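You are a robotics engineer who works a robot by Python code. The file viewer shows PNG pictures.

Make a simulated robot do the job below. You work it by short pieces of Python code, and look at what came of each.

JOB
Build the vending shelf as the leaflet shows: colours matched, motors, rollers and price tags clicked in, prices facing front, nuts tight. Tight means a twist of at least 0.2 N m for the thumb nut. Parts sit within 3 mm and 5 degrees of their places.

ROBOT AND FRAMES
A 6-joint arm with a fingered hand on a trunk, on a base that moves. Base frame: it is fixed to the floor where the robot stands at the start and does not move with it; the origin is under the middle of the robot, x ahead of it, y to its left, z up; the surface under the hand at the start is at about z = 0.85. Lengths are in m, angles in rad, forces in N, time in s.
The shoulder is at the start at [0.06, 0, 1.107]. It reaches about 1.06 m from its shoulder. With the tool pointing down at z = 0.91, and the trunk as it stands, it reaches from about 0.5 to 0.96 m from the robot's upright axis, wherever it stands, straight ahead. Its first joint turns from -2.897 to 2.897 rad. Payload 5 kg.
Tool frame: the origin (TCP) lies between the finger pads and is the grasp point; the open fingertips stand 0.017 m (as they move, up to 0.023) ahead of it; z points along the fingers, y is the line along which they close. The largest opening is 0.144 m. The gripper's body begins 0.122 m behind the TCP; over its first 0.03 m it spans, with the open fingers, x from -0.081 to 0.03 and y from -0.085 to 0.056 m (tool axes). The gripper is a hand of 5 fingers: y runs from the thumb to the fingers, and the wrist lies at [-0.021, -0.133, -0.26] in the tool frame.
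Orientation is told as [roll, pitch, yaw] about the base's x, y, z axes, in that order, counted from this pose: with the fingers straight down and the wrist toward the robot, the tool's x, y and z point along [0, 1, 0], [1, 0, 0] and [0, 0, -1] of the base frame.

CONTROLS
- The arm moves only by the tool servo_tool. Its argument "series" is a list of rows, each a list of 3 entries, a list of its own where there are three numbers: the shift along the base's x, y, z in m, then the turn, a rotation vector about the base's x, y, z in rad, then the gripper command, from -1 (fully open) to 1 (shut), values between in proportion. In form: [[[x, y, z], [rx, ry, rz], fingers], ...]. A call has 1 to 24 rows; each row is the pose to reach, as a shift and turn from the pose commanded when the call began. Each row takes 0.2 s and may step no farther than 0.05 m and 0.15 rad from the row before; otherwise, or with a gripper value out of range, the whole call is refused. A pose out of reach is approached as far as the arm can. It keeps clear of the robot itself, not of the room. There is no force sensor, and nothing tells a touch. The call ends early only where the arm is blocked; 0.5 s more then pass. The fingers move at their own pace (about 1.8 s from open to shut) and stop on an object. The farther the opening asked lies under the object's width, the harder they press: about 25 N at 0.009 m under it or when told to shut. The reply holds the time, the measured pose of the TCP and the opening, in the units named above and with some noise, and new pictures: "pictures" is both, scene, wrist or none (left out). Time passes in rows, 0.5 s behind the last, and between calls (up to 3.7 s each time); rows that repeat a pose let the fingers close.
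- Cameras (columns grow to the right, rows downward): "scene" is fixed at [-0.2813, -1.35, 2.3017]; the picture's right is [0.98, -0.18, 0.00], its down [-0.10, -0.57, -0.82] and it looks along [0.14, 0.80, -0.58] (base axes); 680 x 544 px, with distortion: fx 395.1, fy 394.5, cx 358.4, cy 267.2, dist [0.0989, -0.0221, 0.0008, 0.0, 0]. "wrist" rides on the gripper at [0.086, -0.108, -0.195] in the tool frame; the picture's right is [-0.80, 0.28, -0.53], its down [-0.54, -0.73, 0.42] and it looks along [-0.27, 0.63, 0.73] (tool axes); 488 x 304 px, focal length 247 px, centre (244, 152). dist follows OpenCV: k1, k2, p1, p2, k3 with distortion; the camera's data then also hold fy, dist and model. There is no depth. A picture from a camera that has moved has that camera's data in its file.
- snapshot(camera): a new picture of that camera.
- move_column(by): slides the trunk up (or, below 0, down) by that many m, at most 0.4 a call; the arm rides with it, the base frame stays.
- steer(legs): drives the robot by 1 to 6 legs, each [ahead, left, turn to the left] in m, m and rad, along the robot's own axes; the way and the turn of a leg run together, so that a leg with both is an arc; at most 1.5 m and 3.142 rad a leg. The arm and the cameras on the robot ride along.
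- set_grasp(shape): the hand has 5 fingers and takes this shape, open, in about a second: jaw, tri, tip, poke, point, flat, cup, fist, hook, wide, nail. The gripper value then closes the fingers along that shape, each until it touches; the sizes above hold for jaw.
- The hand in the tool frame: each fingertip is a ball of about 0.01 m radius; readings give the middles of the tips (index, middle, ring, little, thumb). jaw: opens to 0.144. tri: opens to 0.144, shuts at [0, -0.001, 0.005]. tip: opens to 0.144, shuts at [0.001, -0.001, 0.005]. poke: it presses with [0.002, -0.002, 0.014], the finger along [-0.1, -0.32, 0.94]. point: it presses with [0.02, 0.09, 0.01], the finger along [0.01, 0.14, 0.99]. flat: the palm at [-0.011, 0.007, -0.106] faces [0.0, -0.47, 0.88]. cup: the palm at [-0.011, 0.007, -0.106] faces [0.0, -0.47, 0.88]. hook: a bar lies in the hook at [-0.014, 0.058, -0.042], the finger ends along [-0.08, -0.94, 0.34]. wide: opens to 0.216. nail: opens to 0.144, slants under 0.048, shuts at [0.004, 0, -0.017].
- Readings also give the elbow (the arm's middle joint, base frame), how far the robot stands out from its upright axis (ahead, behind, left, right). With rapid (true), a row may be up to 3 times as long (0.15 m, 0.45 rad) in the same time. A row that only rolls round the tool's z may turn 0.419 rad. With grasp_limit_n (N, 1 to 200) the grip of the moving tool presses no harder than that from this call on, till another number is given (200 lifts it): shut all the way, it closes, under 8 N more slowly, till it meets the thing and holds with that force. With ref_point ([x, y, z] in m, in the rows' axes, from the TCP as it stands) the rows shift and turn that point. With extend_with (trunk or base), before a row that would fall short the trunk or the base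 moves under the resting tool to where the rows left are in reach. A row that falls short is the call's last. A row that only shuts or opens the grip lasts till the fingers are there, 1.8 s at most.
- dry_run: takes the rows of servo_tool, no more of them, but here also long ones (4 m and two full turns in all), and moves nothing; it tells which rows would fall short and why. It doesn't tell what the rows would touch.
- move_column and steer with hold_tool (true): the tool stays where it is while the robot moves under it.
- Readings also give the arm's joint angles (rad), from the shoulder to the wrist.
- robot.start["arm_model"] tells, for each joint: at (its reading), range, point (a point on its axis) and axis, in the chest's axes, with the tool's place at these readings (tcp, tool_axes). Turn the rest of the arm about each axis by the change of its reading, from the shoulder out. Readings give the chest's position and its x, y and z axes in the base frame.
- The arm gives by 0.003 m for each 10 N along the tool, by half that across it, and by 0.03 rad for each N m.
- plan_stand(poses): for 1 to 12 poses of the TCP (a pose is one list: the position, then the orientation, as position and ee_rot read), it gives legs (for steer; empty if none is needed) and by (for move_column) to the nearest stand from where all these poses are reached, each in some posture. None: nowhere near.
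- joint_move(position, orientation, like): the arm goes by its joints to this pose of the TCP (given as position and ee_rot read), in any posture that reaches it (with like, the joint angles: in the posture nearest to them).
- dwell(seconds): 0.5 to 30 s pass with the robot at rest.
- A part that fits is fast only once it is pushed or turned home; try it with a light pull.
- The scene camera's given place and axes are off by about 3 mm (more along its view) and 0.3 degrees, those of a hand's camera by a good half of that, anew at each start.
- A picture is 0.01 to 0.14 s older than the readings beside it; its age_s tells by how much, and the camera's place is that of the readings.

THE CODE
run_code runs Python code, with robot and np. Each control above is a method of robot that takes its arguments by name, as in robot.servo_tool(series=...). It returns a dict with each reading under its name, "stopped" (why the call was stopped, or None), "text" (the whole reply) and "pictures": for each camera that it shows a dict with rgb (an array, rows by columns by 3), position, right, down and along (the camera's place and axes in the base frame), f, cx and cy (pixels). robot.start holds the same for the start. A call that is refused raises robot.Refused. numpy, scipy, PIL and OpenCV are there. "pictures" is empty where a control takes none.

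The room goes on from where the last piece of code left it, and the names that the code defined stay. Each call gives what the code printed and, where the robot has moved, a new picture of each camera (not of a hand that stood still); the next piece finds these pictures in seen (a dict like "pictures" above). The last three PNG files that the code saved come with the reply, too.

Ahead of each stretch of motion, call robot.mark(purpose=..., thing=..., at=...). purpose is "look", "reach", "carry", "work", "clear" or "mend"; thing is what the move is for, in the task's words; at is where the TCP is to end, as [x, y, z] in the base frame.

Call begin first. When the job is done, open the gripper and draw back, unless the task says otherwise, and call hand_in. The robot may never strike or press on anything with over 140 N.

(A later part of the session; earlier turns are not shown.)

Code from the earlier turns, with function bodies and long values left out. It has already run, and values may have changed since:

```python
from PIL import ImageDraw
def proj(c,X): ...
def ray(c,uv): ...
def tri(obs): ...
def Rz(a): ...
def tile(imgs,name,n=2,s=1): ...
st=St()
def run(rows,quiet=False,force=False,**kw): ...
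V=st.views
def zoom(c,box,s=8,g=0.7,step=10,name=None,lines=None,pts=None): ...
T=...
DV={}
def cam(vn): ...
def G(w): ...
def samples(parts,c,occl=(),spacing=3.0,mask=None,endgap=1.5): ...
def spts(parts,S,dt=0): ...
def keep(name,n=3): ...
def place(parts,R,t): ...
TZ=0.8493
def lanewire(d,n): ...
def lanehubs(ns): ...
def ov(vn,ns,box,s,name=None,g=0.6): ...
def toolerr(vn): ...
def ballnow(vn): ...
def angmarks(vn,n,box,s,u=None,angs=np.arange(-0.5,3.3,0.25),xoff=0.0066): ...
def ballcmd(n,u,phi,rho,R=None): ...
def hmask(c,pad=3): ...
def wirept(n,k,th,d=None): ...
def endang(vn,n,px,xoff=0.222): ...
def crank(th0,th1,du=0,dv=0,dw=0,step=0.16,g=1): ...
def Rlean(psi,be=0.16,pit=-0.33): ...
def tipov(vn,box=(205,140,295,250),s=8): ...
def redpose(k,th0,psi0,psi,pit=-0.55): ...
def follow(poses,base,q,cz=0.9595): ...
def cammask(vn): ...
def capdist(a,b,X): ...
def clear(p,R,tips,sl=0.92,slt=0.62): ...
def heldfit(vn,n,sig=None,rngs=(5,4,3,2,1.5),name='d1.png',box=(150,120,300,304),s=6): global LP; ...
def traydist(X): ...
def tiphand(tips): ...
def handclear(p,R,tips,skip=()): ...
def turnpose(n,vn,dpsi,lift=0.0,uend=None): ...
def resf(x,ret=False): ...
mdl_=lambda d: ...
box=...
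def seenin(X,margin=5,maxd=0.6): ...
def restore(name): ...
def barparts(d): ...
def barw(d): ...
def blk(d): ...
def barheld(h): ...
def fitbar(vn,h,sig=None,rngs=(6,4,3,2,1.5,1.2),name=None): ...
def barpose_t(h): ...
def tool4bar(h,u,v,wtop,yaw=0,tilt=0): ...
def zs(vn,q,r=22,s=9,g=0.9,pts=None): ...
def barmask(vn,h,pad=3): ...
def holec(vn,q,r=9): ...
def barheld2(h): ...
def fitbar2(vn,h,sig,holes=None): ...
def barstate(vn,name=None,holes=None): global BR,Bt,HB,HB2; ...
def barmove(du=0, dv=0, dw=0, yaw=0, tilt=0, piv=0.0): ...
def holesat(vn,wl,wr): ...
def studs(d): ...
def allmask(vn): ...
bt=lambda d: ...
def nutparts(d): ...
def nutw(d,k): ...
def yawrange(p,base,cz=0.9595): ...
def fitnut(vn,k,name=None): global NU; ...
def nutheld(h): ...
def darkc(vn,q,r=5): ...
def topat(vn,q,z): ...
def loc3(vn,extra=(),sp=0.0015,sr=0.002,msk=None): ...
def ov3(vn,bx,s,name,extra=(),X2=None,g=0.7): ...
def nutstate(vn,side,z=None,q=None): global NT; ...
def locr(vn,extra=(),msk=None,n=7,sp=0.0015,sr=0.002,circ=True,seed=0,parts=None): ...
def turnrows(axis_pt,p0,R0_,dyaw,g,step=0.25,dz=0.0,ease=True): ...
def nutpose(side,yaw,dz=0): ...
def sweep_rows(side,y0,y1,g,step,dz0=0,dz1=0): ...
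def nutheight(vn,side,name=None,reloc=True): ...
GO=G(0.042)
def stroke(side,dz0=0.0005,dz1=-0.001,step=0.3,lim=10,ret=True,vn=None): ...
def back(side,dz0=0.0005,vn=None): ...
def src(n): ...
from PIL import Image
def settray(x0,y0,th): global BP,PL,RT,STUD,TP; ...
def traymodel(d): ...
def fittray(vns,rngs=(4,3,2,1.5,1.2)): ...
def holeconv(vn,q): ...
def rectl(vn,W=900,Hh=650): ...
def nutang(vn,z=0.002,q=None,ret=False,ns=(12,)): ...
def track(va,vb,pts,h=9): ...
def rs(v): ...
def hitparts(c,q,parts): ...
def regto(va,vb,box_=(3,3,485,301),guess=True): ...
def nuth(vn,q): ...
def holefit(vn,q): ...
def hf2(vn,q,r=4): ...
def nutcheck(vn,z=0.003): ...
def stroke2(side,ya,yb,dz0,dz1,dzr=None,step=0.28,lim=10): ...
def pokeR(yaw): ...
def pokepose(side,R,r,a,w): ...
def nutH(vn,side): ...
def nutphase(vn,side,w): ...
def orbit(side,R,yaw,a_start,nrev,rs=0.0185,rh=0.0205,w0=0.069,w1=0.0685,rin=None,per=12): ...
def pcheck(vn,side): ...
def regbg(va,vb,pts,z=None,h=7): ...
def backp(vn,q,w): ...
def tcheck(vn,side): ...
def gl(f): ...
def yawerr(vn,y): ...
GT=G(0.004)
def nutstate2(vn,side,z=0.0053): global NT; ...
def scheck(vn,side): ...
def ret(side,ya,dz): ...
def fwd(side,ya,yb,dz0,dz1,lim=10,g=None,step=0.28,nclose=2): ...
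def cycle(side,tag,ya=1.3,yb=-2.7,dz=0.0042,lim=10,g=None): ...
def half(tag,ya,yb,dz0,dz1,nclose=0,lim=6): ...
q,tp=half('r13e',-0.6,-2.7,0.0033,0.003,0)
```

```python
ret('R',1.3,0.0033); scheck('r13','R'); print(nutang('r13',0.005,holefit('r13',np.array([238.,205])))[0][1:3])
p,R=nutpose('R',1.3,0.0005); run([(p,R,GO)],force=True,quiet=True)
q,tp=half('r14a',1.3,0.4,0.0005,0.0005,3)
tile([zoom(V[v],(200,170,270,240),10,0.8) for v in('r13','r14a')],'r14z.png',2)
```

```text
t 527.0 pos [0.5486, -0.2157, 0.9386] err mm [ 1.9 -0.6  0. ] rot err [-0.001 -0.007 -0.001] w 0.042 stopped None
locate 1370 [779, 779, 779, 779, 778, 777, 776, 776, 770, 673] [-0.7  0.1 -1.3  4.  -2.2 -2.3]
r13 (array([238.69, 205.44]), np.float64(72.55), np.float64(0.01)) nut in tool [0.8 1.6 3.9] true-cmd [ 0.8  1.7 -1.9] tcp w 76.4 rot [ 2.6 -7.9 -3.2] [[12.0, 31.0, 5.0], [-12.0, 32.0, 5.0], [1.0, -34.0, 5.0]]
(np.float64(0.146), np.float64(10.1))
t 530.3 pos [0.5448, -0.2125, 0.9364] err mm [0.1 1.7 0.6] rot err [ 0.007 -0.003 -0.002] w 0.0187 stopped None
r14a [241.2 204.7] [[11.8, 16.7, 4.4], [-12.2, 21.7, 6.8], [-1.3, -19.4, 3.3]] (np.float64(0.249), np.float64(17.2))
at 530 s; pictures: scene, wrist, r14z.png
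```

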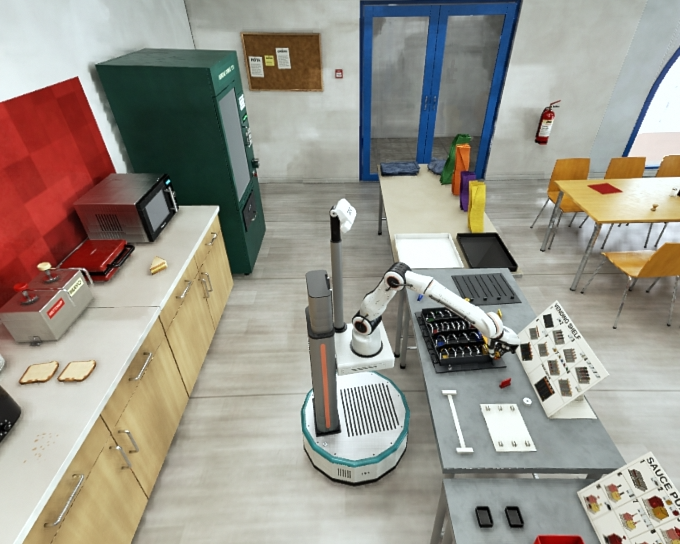

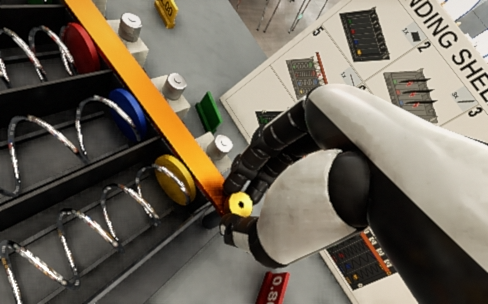

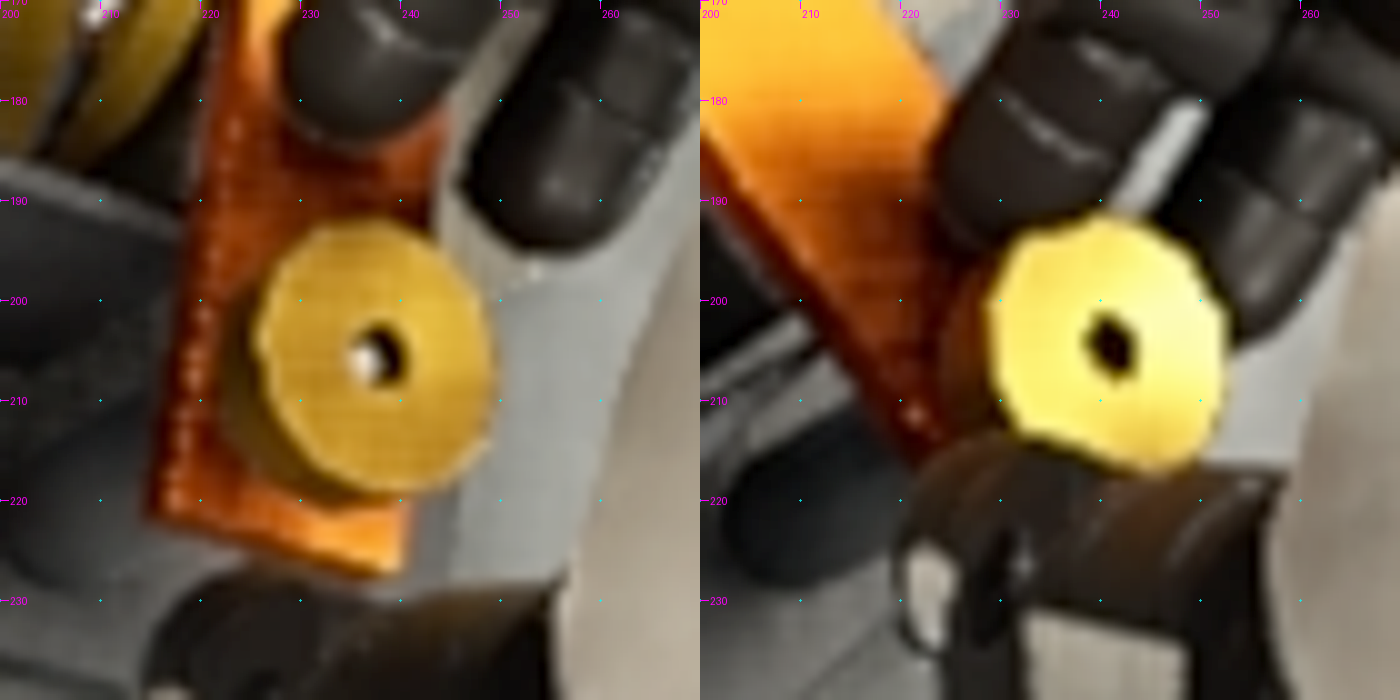

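```python
def tstep(tag,ys,side='R',dz=-0.0003,pre=0):
    rows=[(st.p,st.R,GT)]*pre+[nutpose(side,y,dz)+(GT,) for y in ys]
    run(rows,force=True,grasp_limit_n=40); tcheck(tag,side); print(yawerr(tag,ys[-1]))
keep('r14b'); locr('r14a',n=8); print(yawerr('r14a',0.4))
robot.mark(purpose='work',thing='thumb nut',at=[float(x) for x in nutpose('R',-0.3,0)[0]])
tstep('r15',(0.28,0.15,0.02),pre=2)
tile([zoom(V[v],(205,170,275,240),12,0.8) for v in('r14a','r15')],'r15z.png',2)
```

```text
locate 1755 [1111, 1110, 1110, 1110, 1110, 1110, 1109, 1043] [-0.5 -0.1 -0.6  3.8  1.3 -2.5]
[array([ 9.3, -0.3, -4.2]), array([ 5.6, -1.6, -1.6])]
t 532.0 pos [0.5463, -0.2106, 0.9362] err mm [2.  2.8 1.2] rot err [ 0.004 -0.01   0.011] w 0.0174 stopped None
locate 1533 [879, 878, 878, 876, 876, 757, 729, 301] [-0.9 -0.8 -0.5  1.3  3.4 -2.7]
r15 hole [242.2 204.2] w 71.35 miss 0.06 phase [0.215, 25.6] tcp [   8.4 -186.8   73.9] yaw err 0.0075 [[13.4, 15.0, 4.1], [-12.1, 21.3, 5.7], [-4.1, -17.5, 3.2]]
[array([ 5.1, -7.1,  7.5]), array([  3.8, -10.5,  10.2])]
at 532 s; pictures: scene, wrist, r15z.png
```

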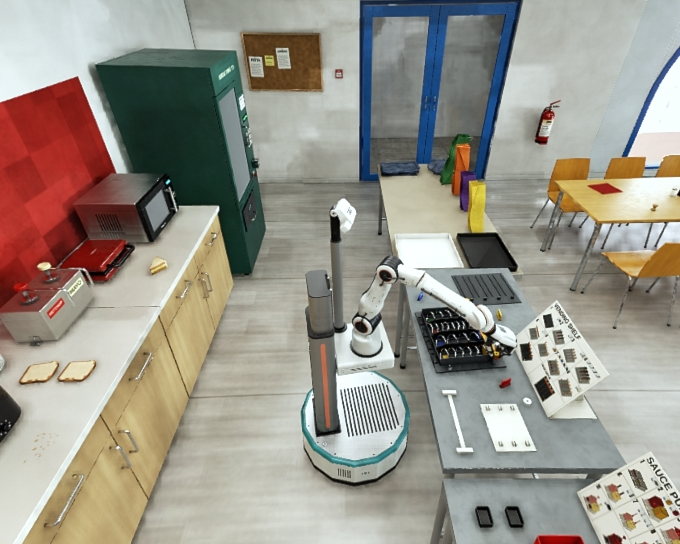

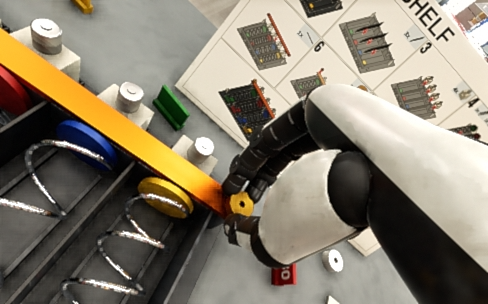

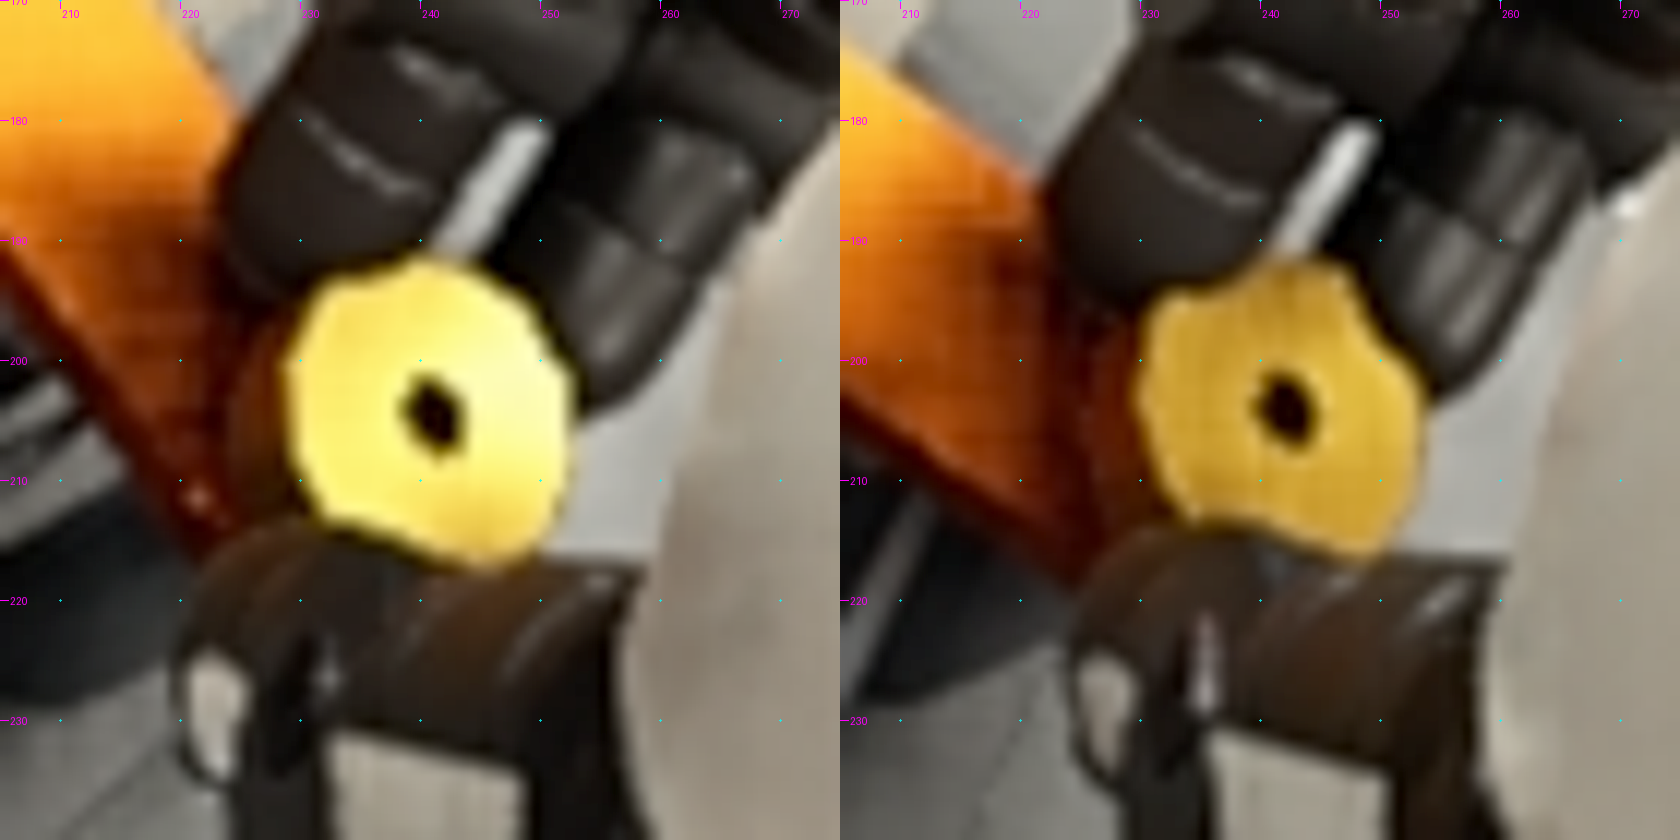

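```python
tstep('r16',(-0.06,-0.14))
tile([zoom(V[v],(205,170,275,240),12,0.8) for v in('r15','r16')],'r16z.png',2)
```

```text
t 532.9 pos [0.5454, -0.2098, 0.9359] err mm [1.2 3.2 0.9] rot err [ 0.001 -0.006  0.015] w 0.0171 stopped None
locate 1370 [712, 712, 712, 709, 664, 659, 565, 380] [-0.3 -1.7 -0.4  0.6  2.6 -2.9]
r16 hole [242.4 204.4] w 71.35 miss 0.13 phase [0.288, 25.3] tcp [   8.7 -185.9   74.1] yaw err 0.0137 [[13.4, 15.0, 4.1], [-12.1, 21.3, 5.7], [-4.1, -17.5, 3.2]]
[array([ 1.4, -2.9, 13.7]), array([ 0.7, -5.5, 16.6])]
at 533 s; pictures: scene, wrist, r16z.png
```

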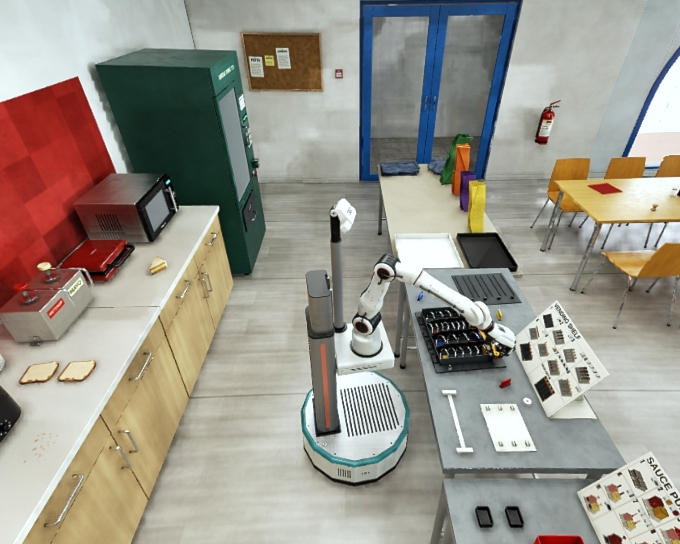

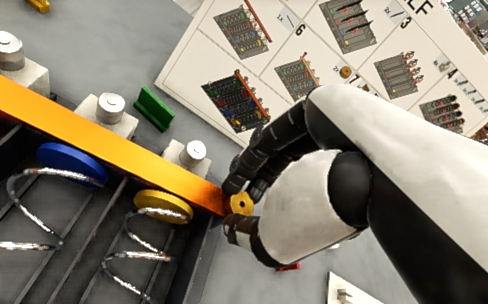

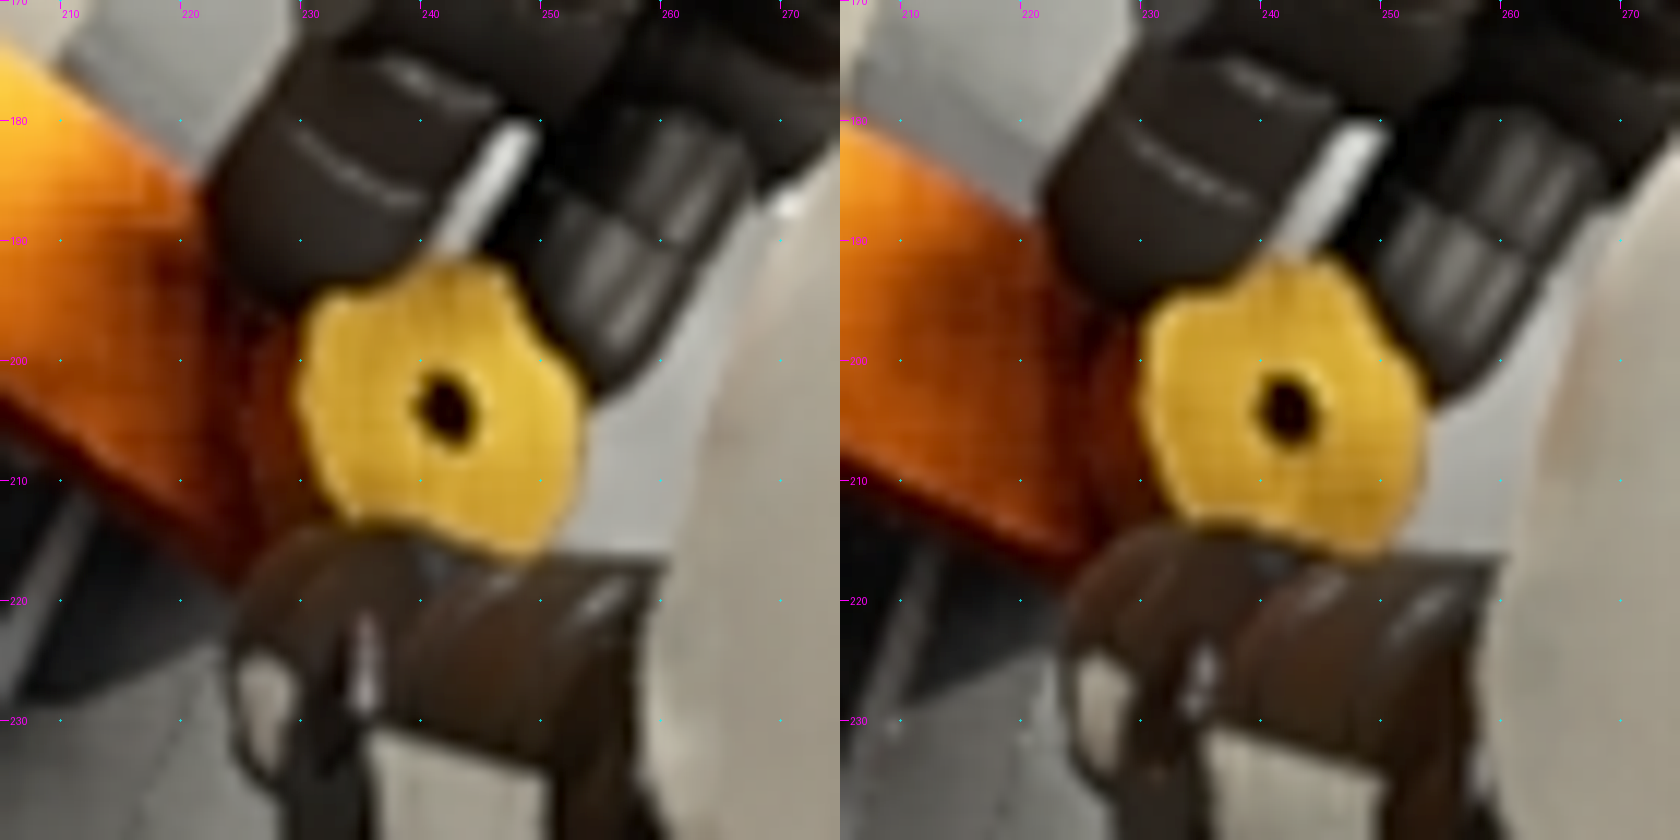

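```python
tstep('r17',(-0.25,-0.36))
tile([zoom(V[v],(220,185,260,225),14,0.9) for v in('r15','r16','r17')],'r17z.png',3)
```

```text
t 533.8 pos [0.5499, -0.2067, 0.9359] err mm [5.7 5.8 0.9] rot err [-0.003 -0.015  0.01 ] w 0.0149 stopped None
locate 945 [516, 514, 513, 497, 455, 404, 400, 164] [-0.9 -0.4 -0.  -2.1  3.7 -2.3]
r17 hole [241.  203.5] w 69.35 miss 5.94 phase [0.672, 29.7] tcp [  12.5 -182.    74.4] yaw err 0.0048 [[10.5, 10.9, 3.8], [-12.1, 21.3, 5.7], [11.5, -8.5, 1.1]]
[array([ -3.8, -10.7,   4.8]), array([ -1.7, -14.4,   7.1])]
at 534 s; pictures: scene, wrist, r17z.png
```

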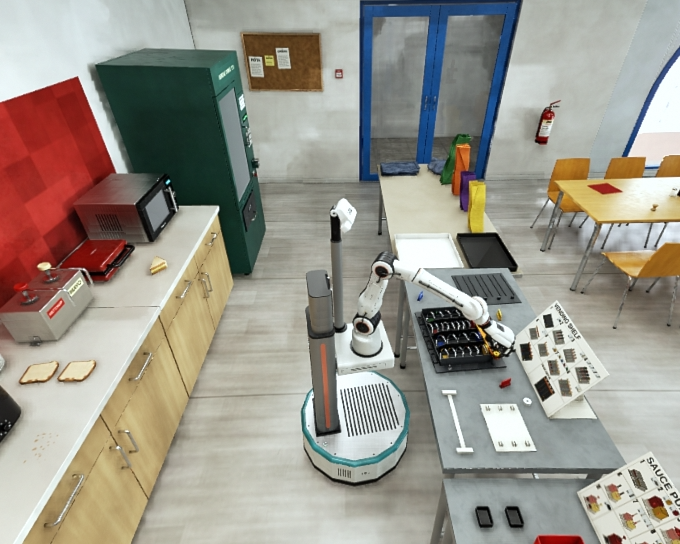

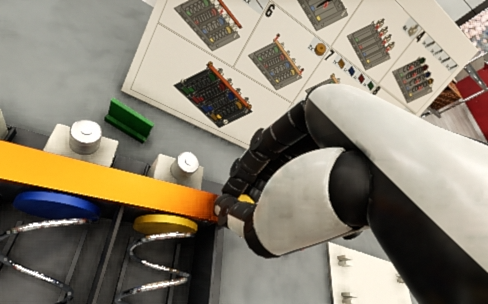

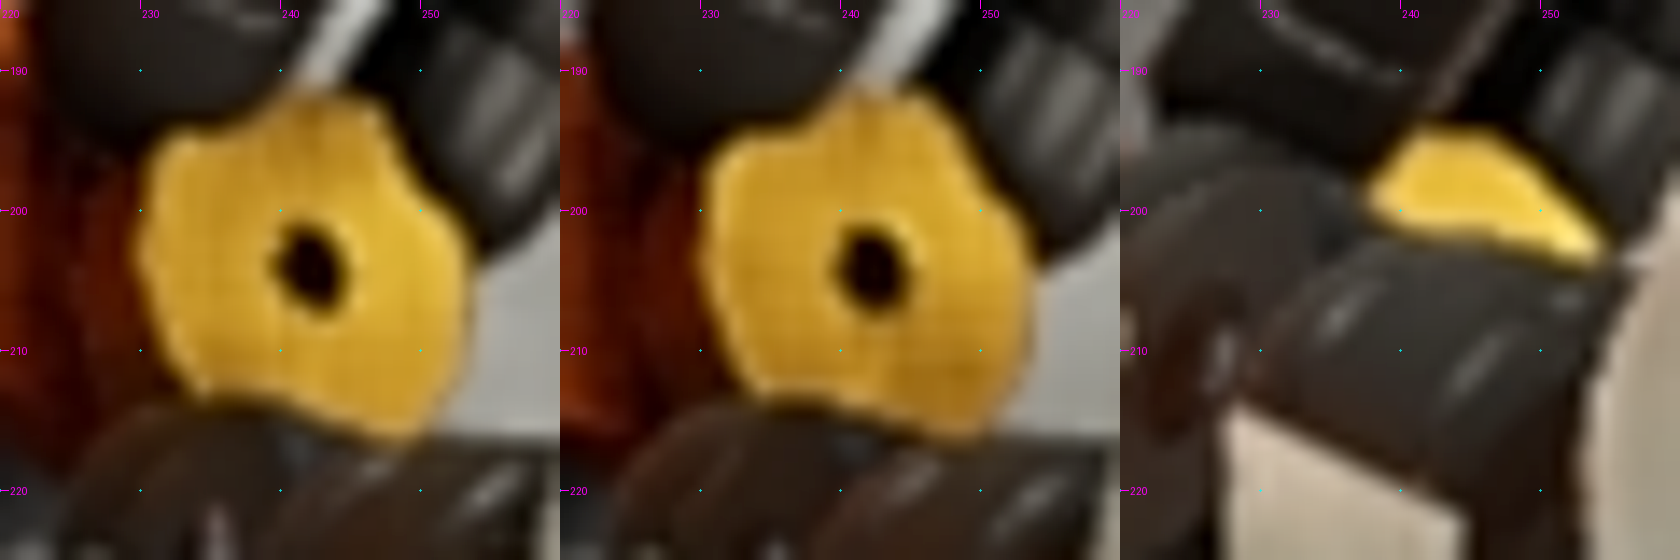

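```python
p,R=st.p+[0.002,0.002,0],st.R; G50=G(0.05)
robot.mark(purpose='clear',thing='thumb nut',at=[float(x) for x in p+[0,0,0.05]])
run([(st.p,R,G50),(p+[0,0,0.002],R,G50),(p+[0,0,0.016],R,G50),(p+[0,0,0.036],R,G50),(p+[0,0,0.05],R,G50)],force=True)
keep('r18'); DV['r18']=np.zeros(6); d=fittray(['r18'],(6,4,3,2,1.5,1.2)); locr('r18',n=12,circ=False); print(nutH('r18','R')); ov3('r18',(0,100,300,304),3,'r18ov.png')
```

```text
t 536.3 pos [0.5463, -0.2104, 0.9849] err mm [ 0.1  0.1 -0.1] rot err [-0.003 -0.002 -0.   ] w 0.0502 stopped None
n [963] med res 0.26 dx=1.9(0.1) dy=0.6(0.0) dth=1.9(0.6)
locate 982 [538, 535, 513, 513, 513, 512, 509, 505, 501, 479, 456, 408] [-2.4 -0.   0.1 -1.3 -1.1 -2. ]
(array([218.67, 216.4 ]), np.float64(71.1), np.float64(0.95))
at 536 s; pictures: scene, wrist, r18ov.png
```

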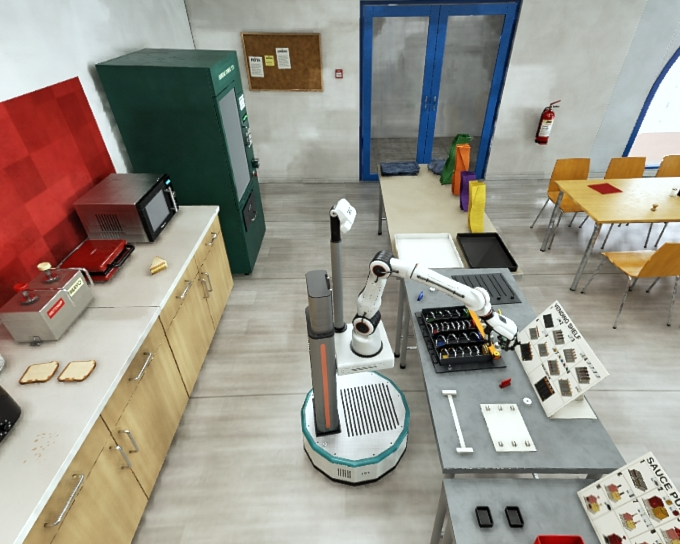

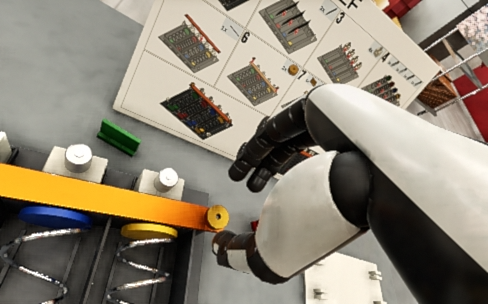

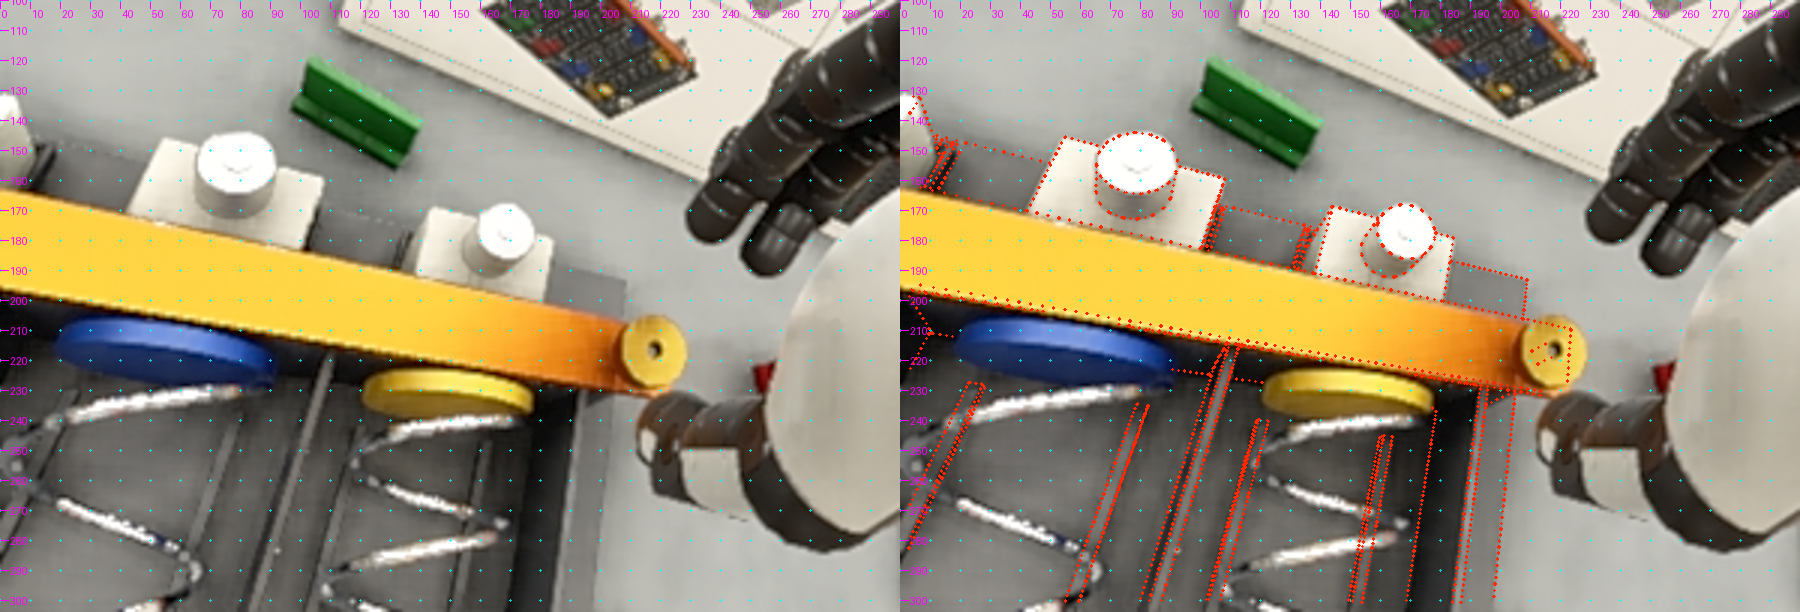

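```python
settray(T['x0']+0.0008,T['y0']+0.0002,T['th']+0.0025); print({k:round(float(T[k]),4) for k in('x0','y0','th')})
TAG0={'b':(0.37,0.31),'y':(0.73,0.09),'g':(0.655,-0.10),'r':(0.55,-0.32)}
def views_of(X,names=None,margin=20,maxd=0.5):
    out=[]
    for vn,c in V.items():
        if c['rgb'].shape[1]!=488 or (names and vn not in names): continue
        try: cc=cam(vn)
        except Exception: continue
        d=np.array(X)-cc['position']
        if d@np.array(cc['along'])<0.05 or np.linalg.norm(d)>maxd: continue
        q=proj(cc,np.array(X))
        if not(margin<q[0]<488-margin and margin<q[1]<304-margin): continue
        m=hmask(cc,0)
        if m[max(int(q[1])-10,0):int(q[1])+10,max(int(q[0])-10,0):int(q[0])+10].any(): continue
        L=np.linalg.norm(d); out.append((vn,round(float(L),2),int(np.degrees(np.arctan2(d[1],d[0]))),int(np.degrees(np.arcsin(-d[2]/L))),vn in DV))
    return sorted(out,key=lambda t:t[1])
for k,xy in TAG0.items():
    print(k,[v[:4] for v in views_of([*xy,0.862],maxd=0.46) if v[4]])
```

```text
{'x0': 0.5449, 'y0': -0.023, 'th': -0.0484}
b [('n1', 0.26, 94, 50), ('n0', 0.3, 94, 56), ('n14', 0.42, 113, 40), ('d1p13', 0.44, 87, 29), ('n6', 0.44, 118, 38), ('n7', 0.44, 117, 37), ('n8', 0.44, 117, 37), ('n10', 0.44, 118, 36), ('n11', 0.44, 118, 37), ('n12', 0.44, 118, 36), ('n13', 0.44, 117, 37), ('d1p12', 0.45, 87, 32), ('n4', 0.45, 118, 38), ('n5', 0.45, 117, 38), ('d1p10', 0.46, 87, 32), ('d1p11', 0.46, 87, 32), ('n3', 0.46, 118, 40)]
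y [('m4p5', 0.26, -88, 75), ('m4p6', 0.26, -90, 75), ('m4p9', 0.26, -89, 75), ('m4p10', 0.26, -88, 75), ('m4p1', 0.27, -89, 75), ('m4p2', 0.27, -88, 75), ('m4p3', 0.27, -91, 75), ('m4p4', 0.27, -89, 75), ('m4p7', 0.27, -88, 75), ('m4p8', 0.27, -88, 75), ('m4p0', 0.28, -84, 77), ('n9', 0.28, -83, 71), ('n11e', 0.28, -84, 72), ('n12e', 0.28, -86, 74), ('n16', 0.28, -77, 71), ('n17', 0.28, -76, 72), ('m4g1', 0.29, 48, 59), ('m3p1', 0.32, -7, 54), ('m3p2', 0.32, -7, 53), ('m3p3', 0.32, -7, 53), ('m3p0', 0.33, -6, 55), ('m4g0', 0.33, 47, 64), ('b9', 0.37, 8, 44), ('b10', 0.37, 8, 44), ('b5', 0.38, 8, 45), ('b6', 0.38, 8, 45), ('b7', 0.38, 9, 44), ('b8', 0.38, 9, 44), ('k3', 0.39, -5, 33), ('b4', 0.39, 9, 46), ('n15', 0.39, -32, 43), ('k2', 0.4, -4, 36), ('k4', 0.4, -2, 33), ('b11', 0.4, 9, 47), ('q9', 0.4, -41, 41), ('q10', 0.4, -44, 41), ('k1', 0.41, -18, 33), ('s3p1', 0.42, 0, 36), ('s3p3', 0.44, 0, 39), ('k0', 0.44, -16, 37), ('m2p0', 0.45, 40, 37), ('m2p1', 0.45, 41, 35), ('m2p2', 0.45, 40, 35), ('m2p3', 0.45, 40, 35), ('s3p0', 0.45, 0, 42), ('s1p2', 0.46, 3, 34)]
g [('r17', 0.32, -4, 55), ('r16', 0.34, 2, 51), ('t3', 0.35, -51, 68), ('r15', 0.35, 6, 49), ('r18', 0.36, -3, 59), ('m4p2', 0.37, -105, 44), ('m4p4', 0.37, -106, 43), ('m4p5', 0.37, -105, 43), ('m4p6', 0.37, -106, 43), ('m4p7', 0.37, -106, 44), ('m4p8', 0.37, -105, 43), ('m4p9', 0.37, -106, 43), ('m4p10', 0.37, -105, 43), ('r14a', 0.37, 17, 46), ('m4p0', 0.38, -105, 46), ('m4p1', 0.38, -106, 44), ('m4p3', 0.38, -106, 44), ('n12e', 0.38, -105, 44), ('n9', 0.39, -103, 43), ('n11e', 0.39, -103, 43), ('n16', 0.39, -101, 43), ('n17', 0.39, -101, 43), ('d3p4', 0.41, 22, 33), ('d3p3', 0.42, 22, 36), ('q2', 0.42, -41, 32), ('s2p2', 0.43, 11, 36), ('s4p3', 0.43, -17, 33), ('d3p1', 0.44, 22, 39), ('s4p2', 0.44, -17, 33),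 ('t2', 0.45, -17, 46), ('s2p1', 0.45, 11, 39), ('s4p1', 0.45, -17, 35), ('s2p0', 0.46, 4, 42)]
r [('r6', 0.31, -149, 60), ('b1', 0.45, 4, 34)]
at 536 s; pictures: none, as the robot has not moved
```

```python
for v in('r8e','r9e','r12e','r13e','r13a'):
    if v not in DV: locr(v,n=8)
def zt(vn,X,h=30,s=8,g=0.7,parts=None):
    c=cam(vn); q=proj(c,np.array(X)); bx=(int(q[0])-h,int(q[1])-h,int(q[0])+h,int(q[1])+h)
    pts=None if parts is None else spts(parts,samples(parts,c,(),1.5,None,0.3))
    im=Image.fromarray(zoom(c,bx,s,g,pts=pts)); ImageDraw.Draw(im).text((5,2*h*s-14),vn,fill=(255,255,0)); return np.array(im)
ims=[zt(v,[*TAG0['b'],0.862],38,6) for v in('n1','n0','n14','n12')]+[zt(v,[*TAG0['y'],0.862],38,6) for v in('m4p5','n17','m4g1','m3p1','b9','k3','q10','m2p1')]+[zt(v,[*TAG0['g'],0.862],38,6) for v in('r17','t3','n17','r14a')]
tile(ims,'tagviews.png',4)
print([v for v in views_of([*TAG0['r'],0.862],maxd=0.6)])
```

```text
locate 364 [158, 155, 153, 150, 147, 146, 136, 134] [-1.2  1.1  0.6 -0.8 -0.5  0.1]
locate 369 [153, 152, 152, 152, 151, 146, 134, 132] [-0.4  0.4  0.7 -1.2  1.4 -2.3]
locate 369 [156, 150, 144, 144, 143, 143, 142, 141] [-2.   0.3  0.1 -0.8  0.6 -0.5]
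locate 372 [152, 148, 148, 147, 144, 133, 131, 115] [ 1.   0.9  0.9 -0.6  0.2 -1.5]
locate 816 [445, 407, 327, 322, 217, 190, 158, 136] [-2.5  1.6 -1.1 -1.2  0.5 -0.9]
[('d1g0', 0.28, 35, 53, False), ('d1g1', 0.28, 35, 53, False), ('d2g1', 0.31, 24, 43, False), ('r6', 0.31, -149, 60, True), ('r8e', 0.31, -149, 60, True), ('r9e', 0.31, -150, 59, True), ('r10e', 0.31, -150, 59, False), ('r11e', 0.31, -150, 60, False), ('r12e', 0.31, -149, 60, True), ('r13e', 0.31, -149, 60, True), ('d1h', 0.32, 36, 59, False), ('d2g0', 0.33, 23, 45, False), ('d1g2', 0.34, 35, 60, False), ('d3g1', 0.35, 19, 38, False), ('d3g0', 0.36, 20, 41, False), ('d2g2', 0.37, 24, 51, False), ('d3g2', 0.4, 19, 46, False), ('b1', 0.45, 4, 34, True), ('s3p3', 0.52, -68, 32, True), ('s3p0', 0.53, -69, 34, True), ('t1', 0.56, 0, 41, True), ('w0', 0.57, 2, 44, True), ('m4p0', 0.57, -110, 28, True), ('m4p1', 0.57, -110, 27, True), ('m4p2', 0.57, -110, 27, True), ('m4p4', 0.57, -110, 26, True), ('m4p5', 0.57, -110, 26, True), ('m4p6', 0.57, -110, 26, True), ('m4p7', 0.57, -110, 26, True), ('m4p8', 0.57, -110, 26, True), ('m4p9', 0.57, -110, 26, True), ('m4p10', 0.57, -110, 26, True), ('m4p3', 0.58, -110, 27, True)]
at 536 s; pictures: tagviews.png
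```

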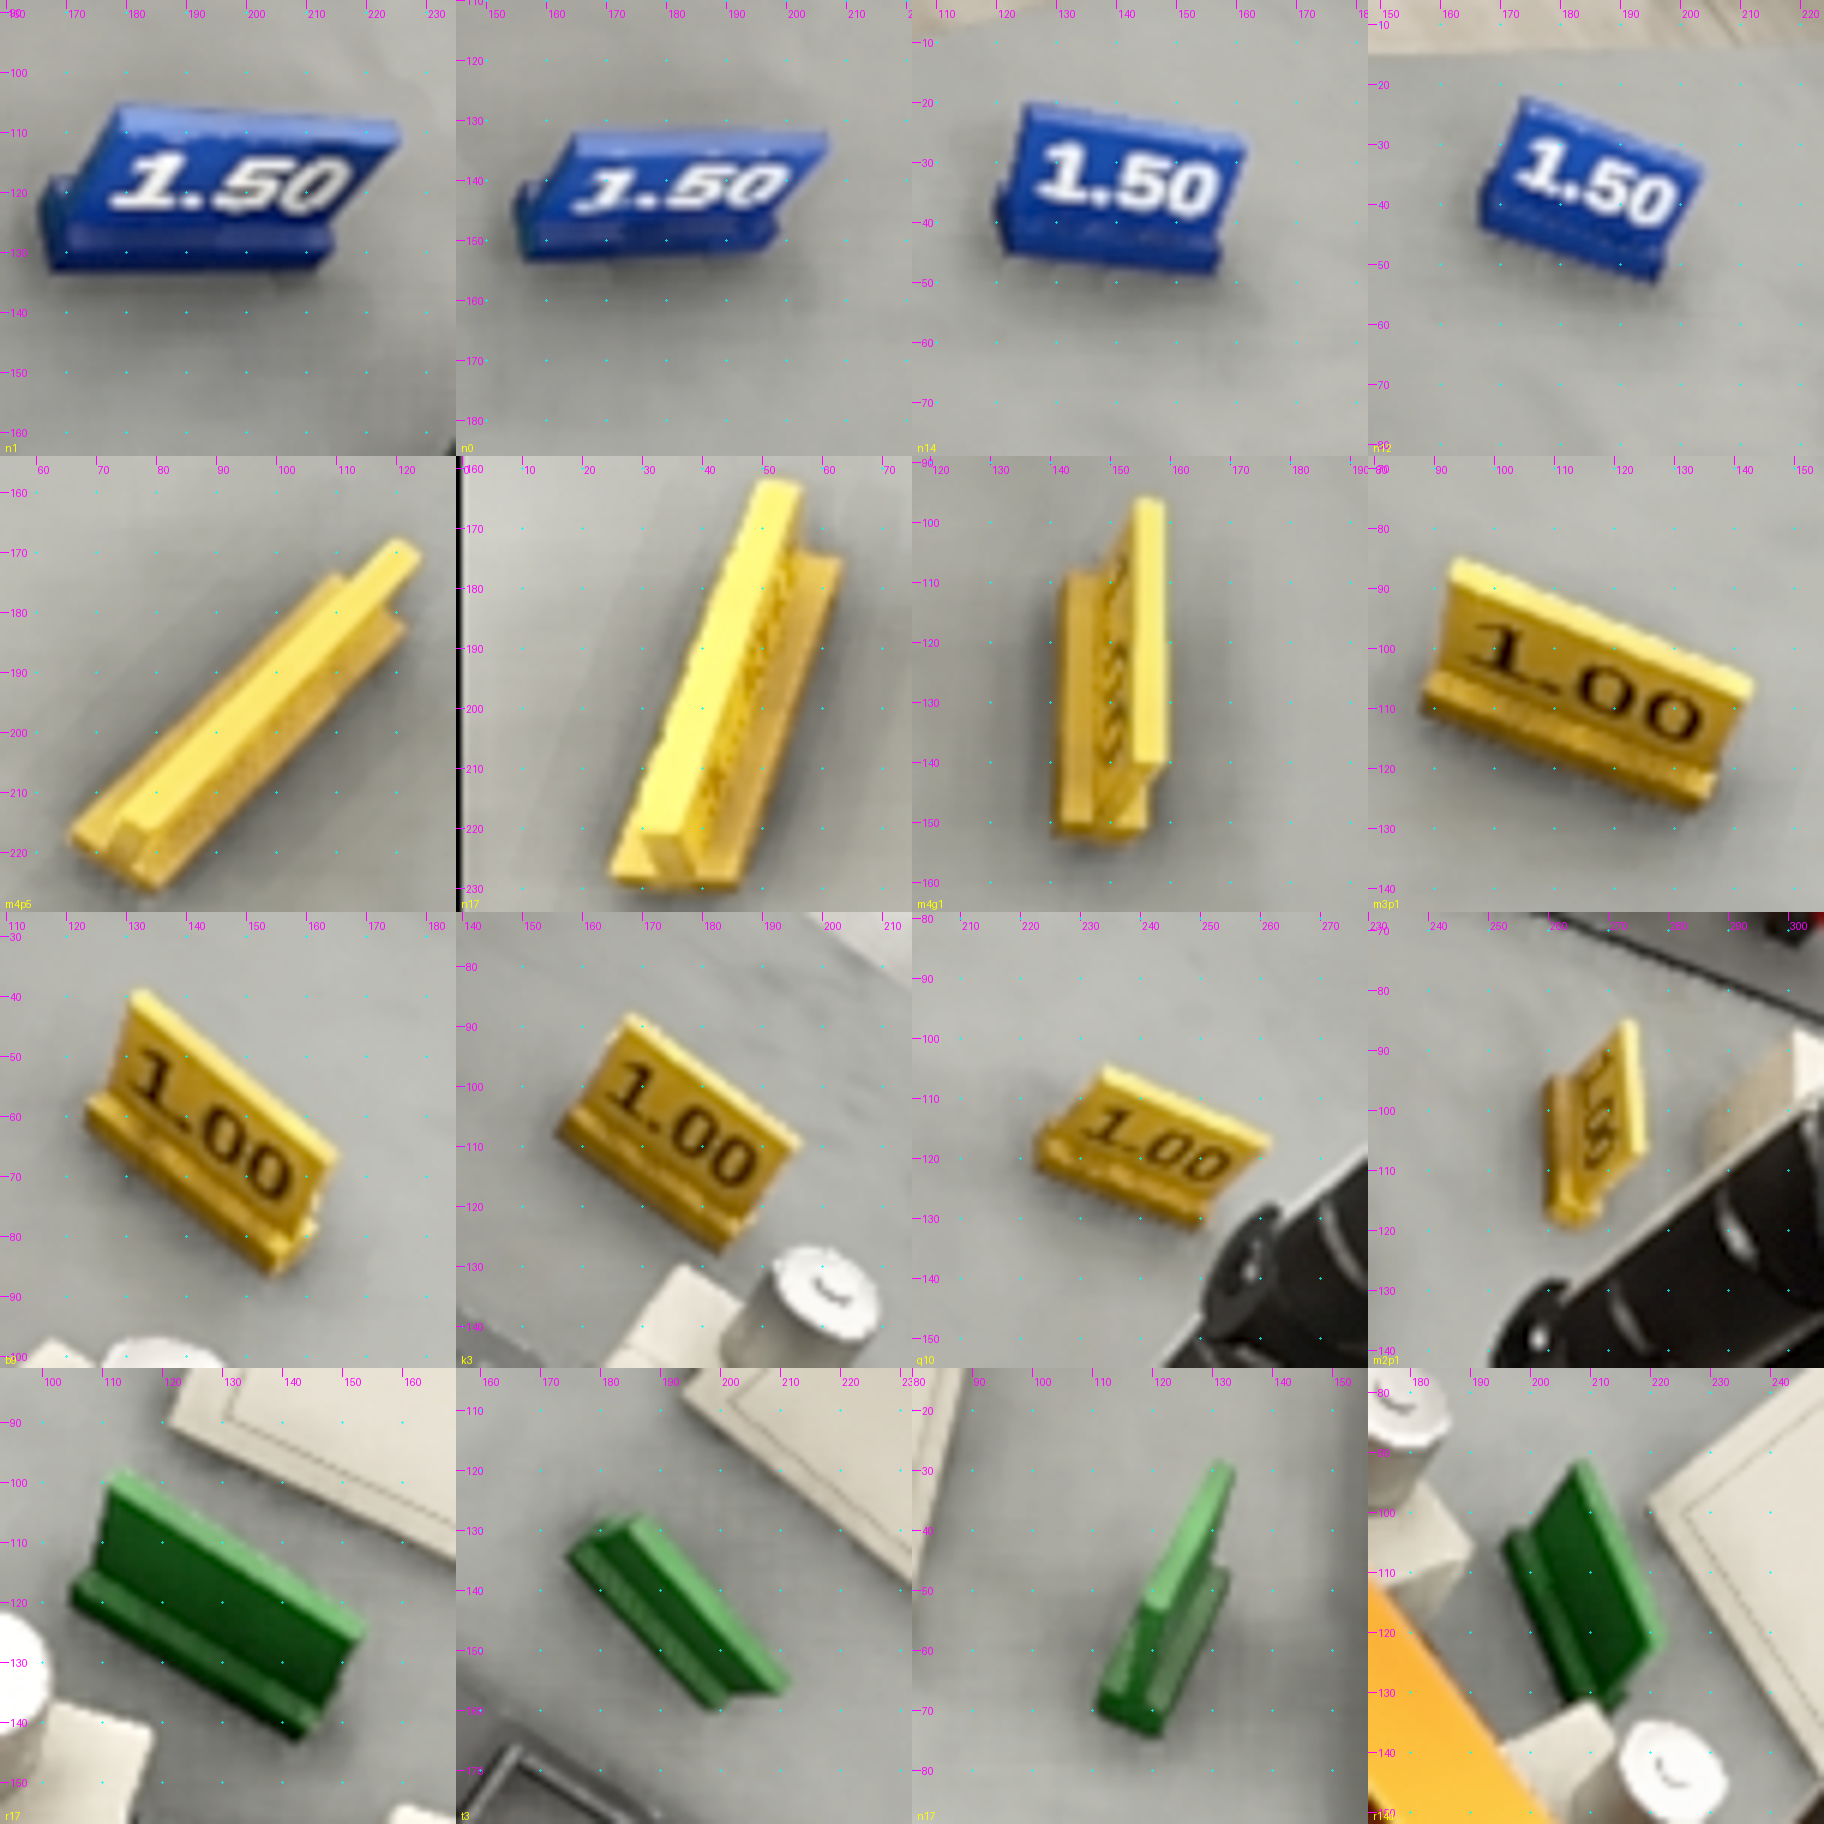

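```python
TG=dict(L=0.050,Wf=0.015,hf=0.006,t=0.005,Ht=0.034,z=TZ)
def tagparts(d):  # origin: middle of the foot's underside; +x = price side
    return [box(-d['Wf']/2,d['Wf']/2,-d['L']/2,d['L']/2,0,d['hf']),box(-d['t']/2,d['t']/2,-d['L']/2,d['L']/2,d['hf']-0.0002,d['Ht'])]
def tagw(d,k): return place(tagparts(d),Rz(d[k+'a']),[d[k+'x'],d[k+'y'],d['z']])
A_=tri([(cam('m3p1'),(93.5,86.5)),(cam('b9'),(132,40)),(cam('n17'),(34.5,219)),(cam('m4g1'),(156.5,97.5))])
B_=tri([(cam('m3p1'),(142,106.5)),(cam('b9'),(164.5,66.5)),(cam('n17'),(53,164)),(cam('m4g1'),(156.5,139))]); print(A_,B_)
zt_=(A_[0][2]+B_[0][2])/2
def bz(vn,q,z): c=cam(vn); d=ray(c,q); return c['position']+d*(z-c['position'][2])/d[2]
def init(k,vn,ql,qr,front=True):
    a,b=bz(vn,ql,zt_),bz(vn,qr,zt_); m=(a+b)/2; e=b-a; n=np.array([e[1],-e[0]])*(1 if front else -1)
    TG.update({k+'x':m[0],k+'y':m[1],k+'a':np.arctan2(n[1],n[0])}); print(k,m,np.linalg.norm(e),TG[k+'a'])
init('y','m3p1',(93.5,86.5),(142,106.5)); init('b','n1',(178.3,107.3),(225,110.3)); init('g','r17',(112.5,98.8),(153.5,124),False)
tile([zt(v,[*TAG0['r'],0.862],38,6) for v in('d1g0','d2g1','r6','r13e','b1','d1h','s3p3','r15')],'tagr.png',4)
```

```text
(array([0.7303, 0.1154, 0.8851]), [array([0.7, 1.5]), array([ 0.5, -0.1]), array([-1.7,  0.4]), array([-0.4, -1.2])]) (array([0.7198, 0.0688, 0.8847]), [array([-0.1,  0.8]), array([0. , 0.1]), array([-0.9, -0.7]), array([ 0. , -0.8])])
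y [0.7264 0.0925 0.8849] 0.04881439983656104 2.906394753978671
b [0.3634 0.3125 0.8849] 0.04959559469609272 -0.6990636457005268
g [ 0.6505 -0.0988  0.8849] 0.048378290630639614 -0.3314644375114268
at 536 s; pictures: tagr.png
```

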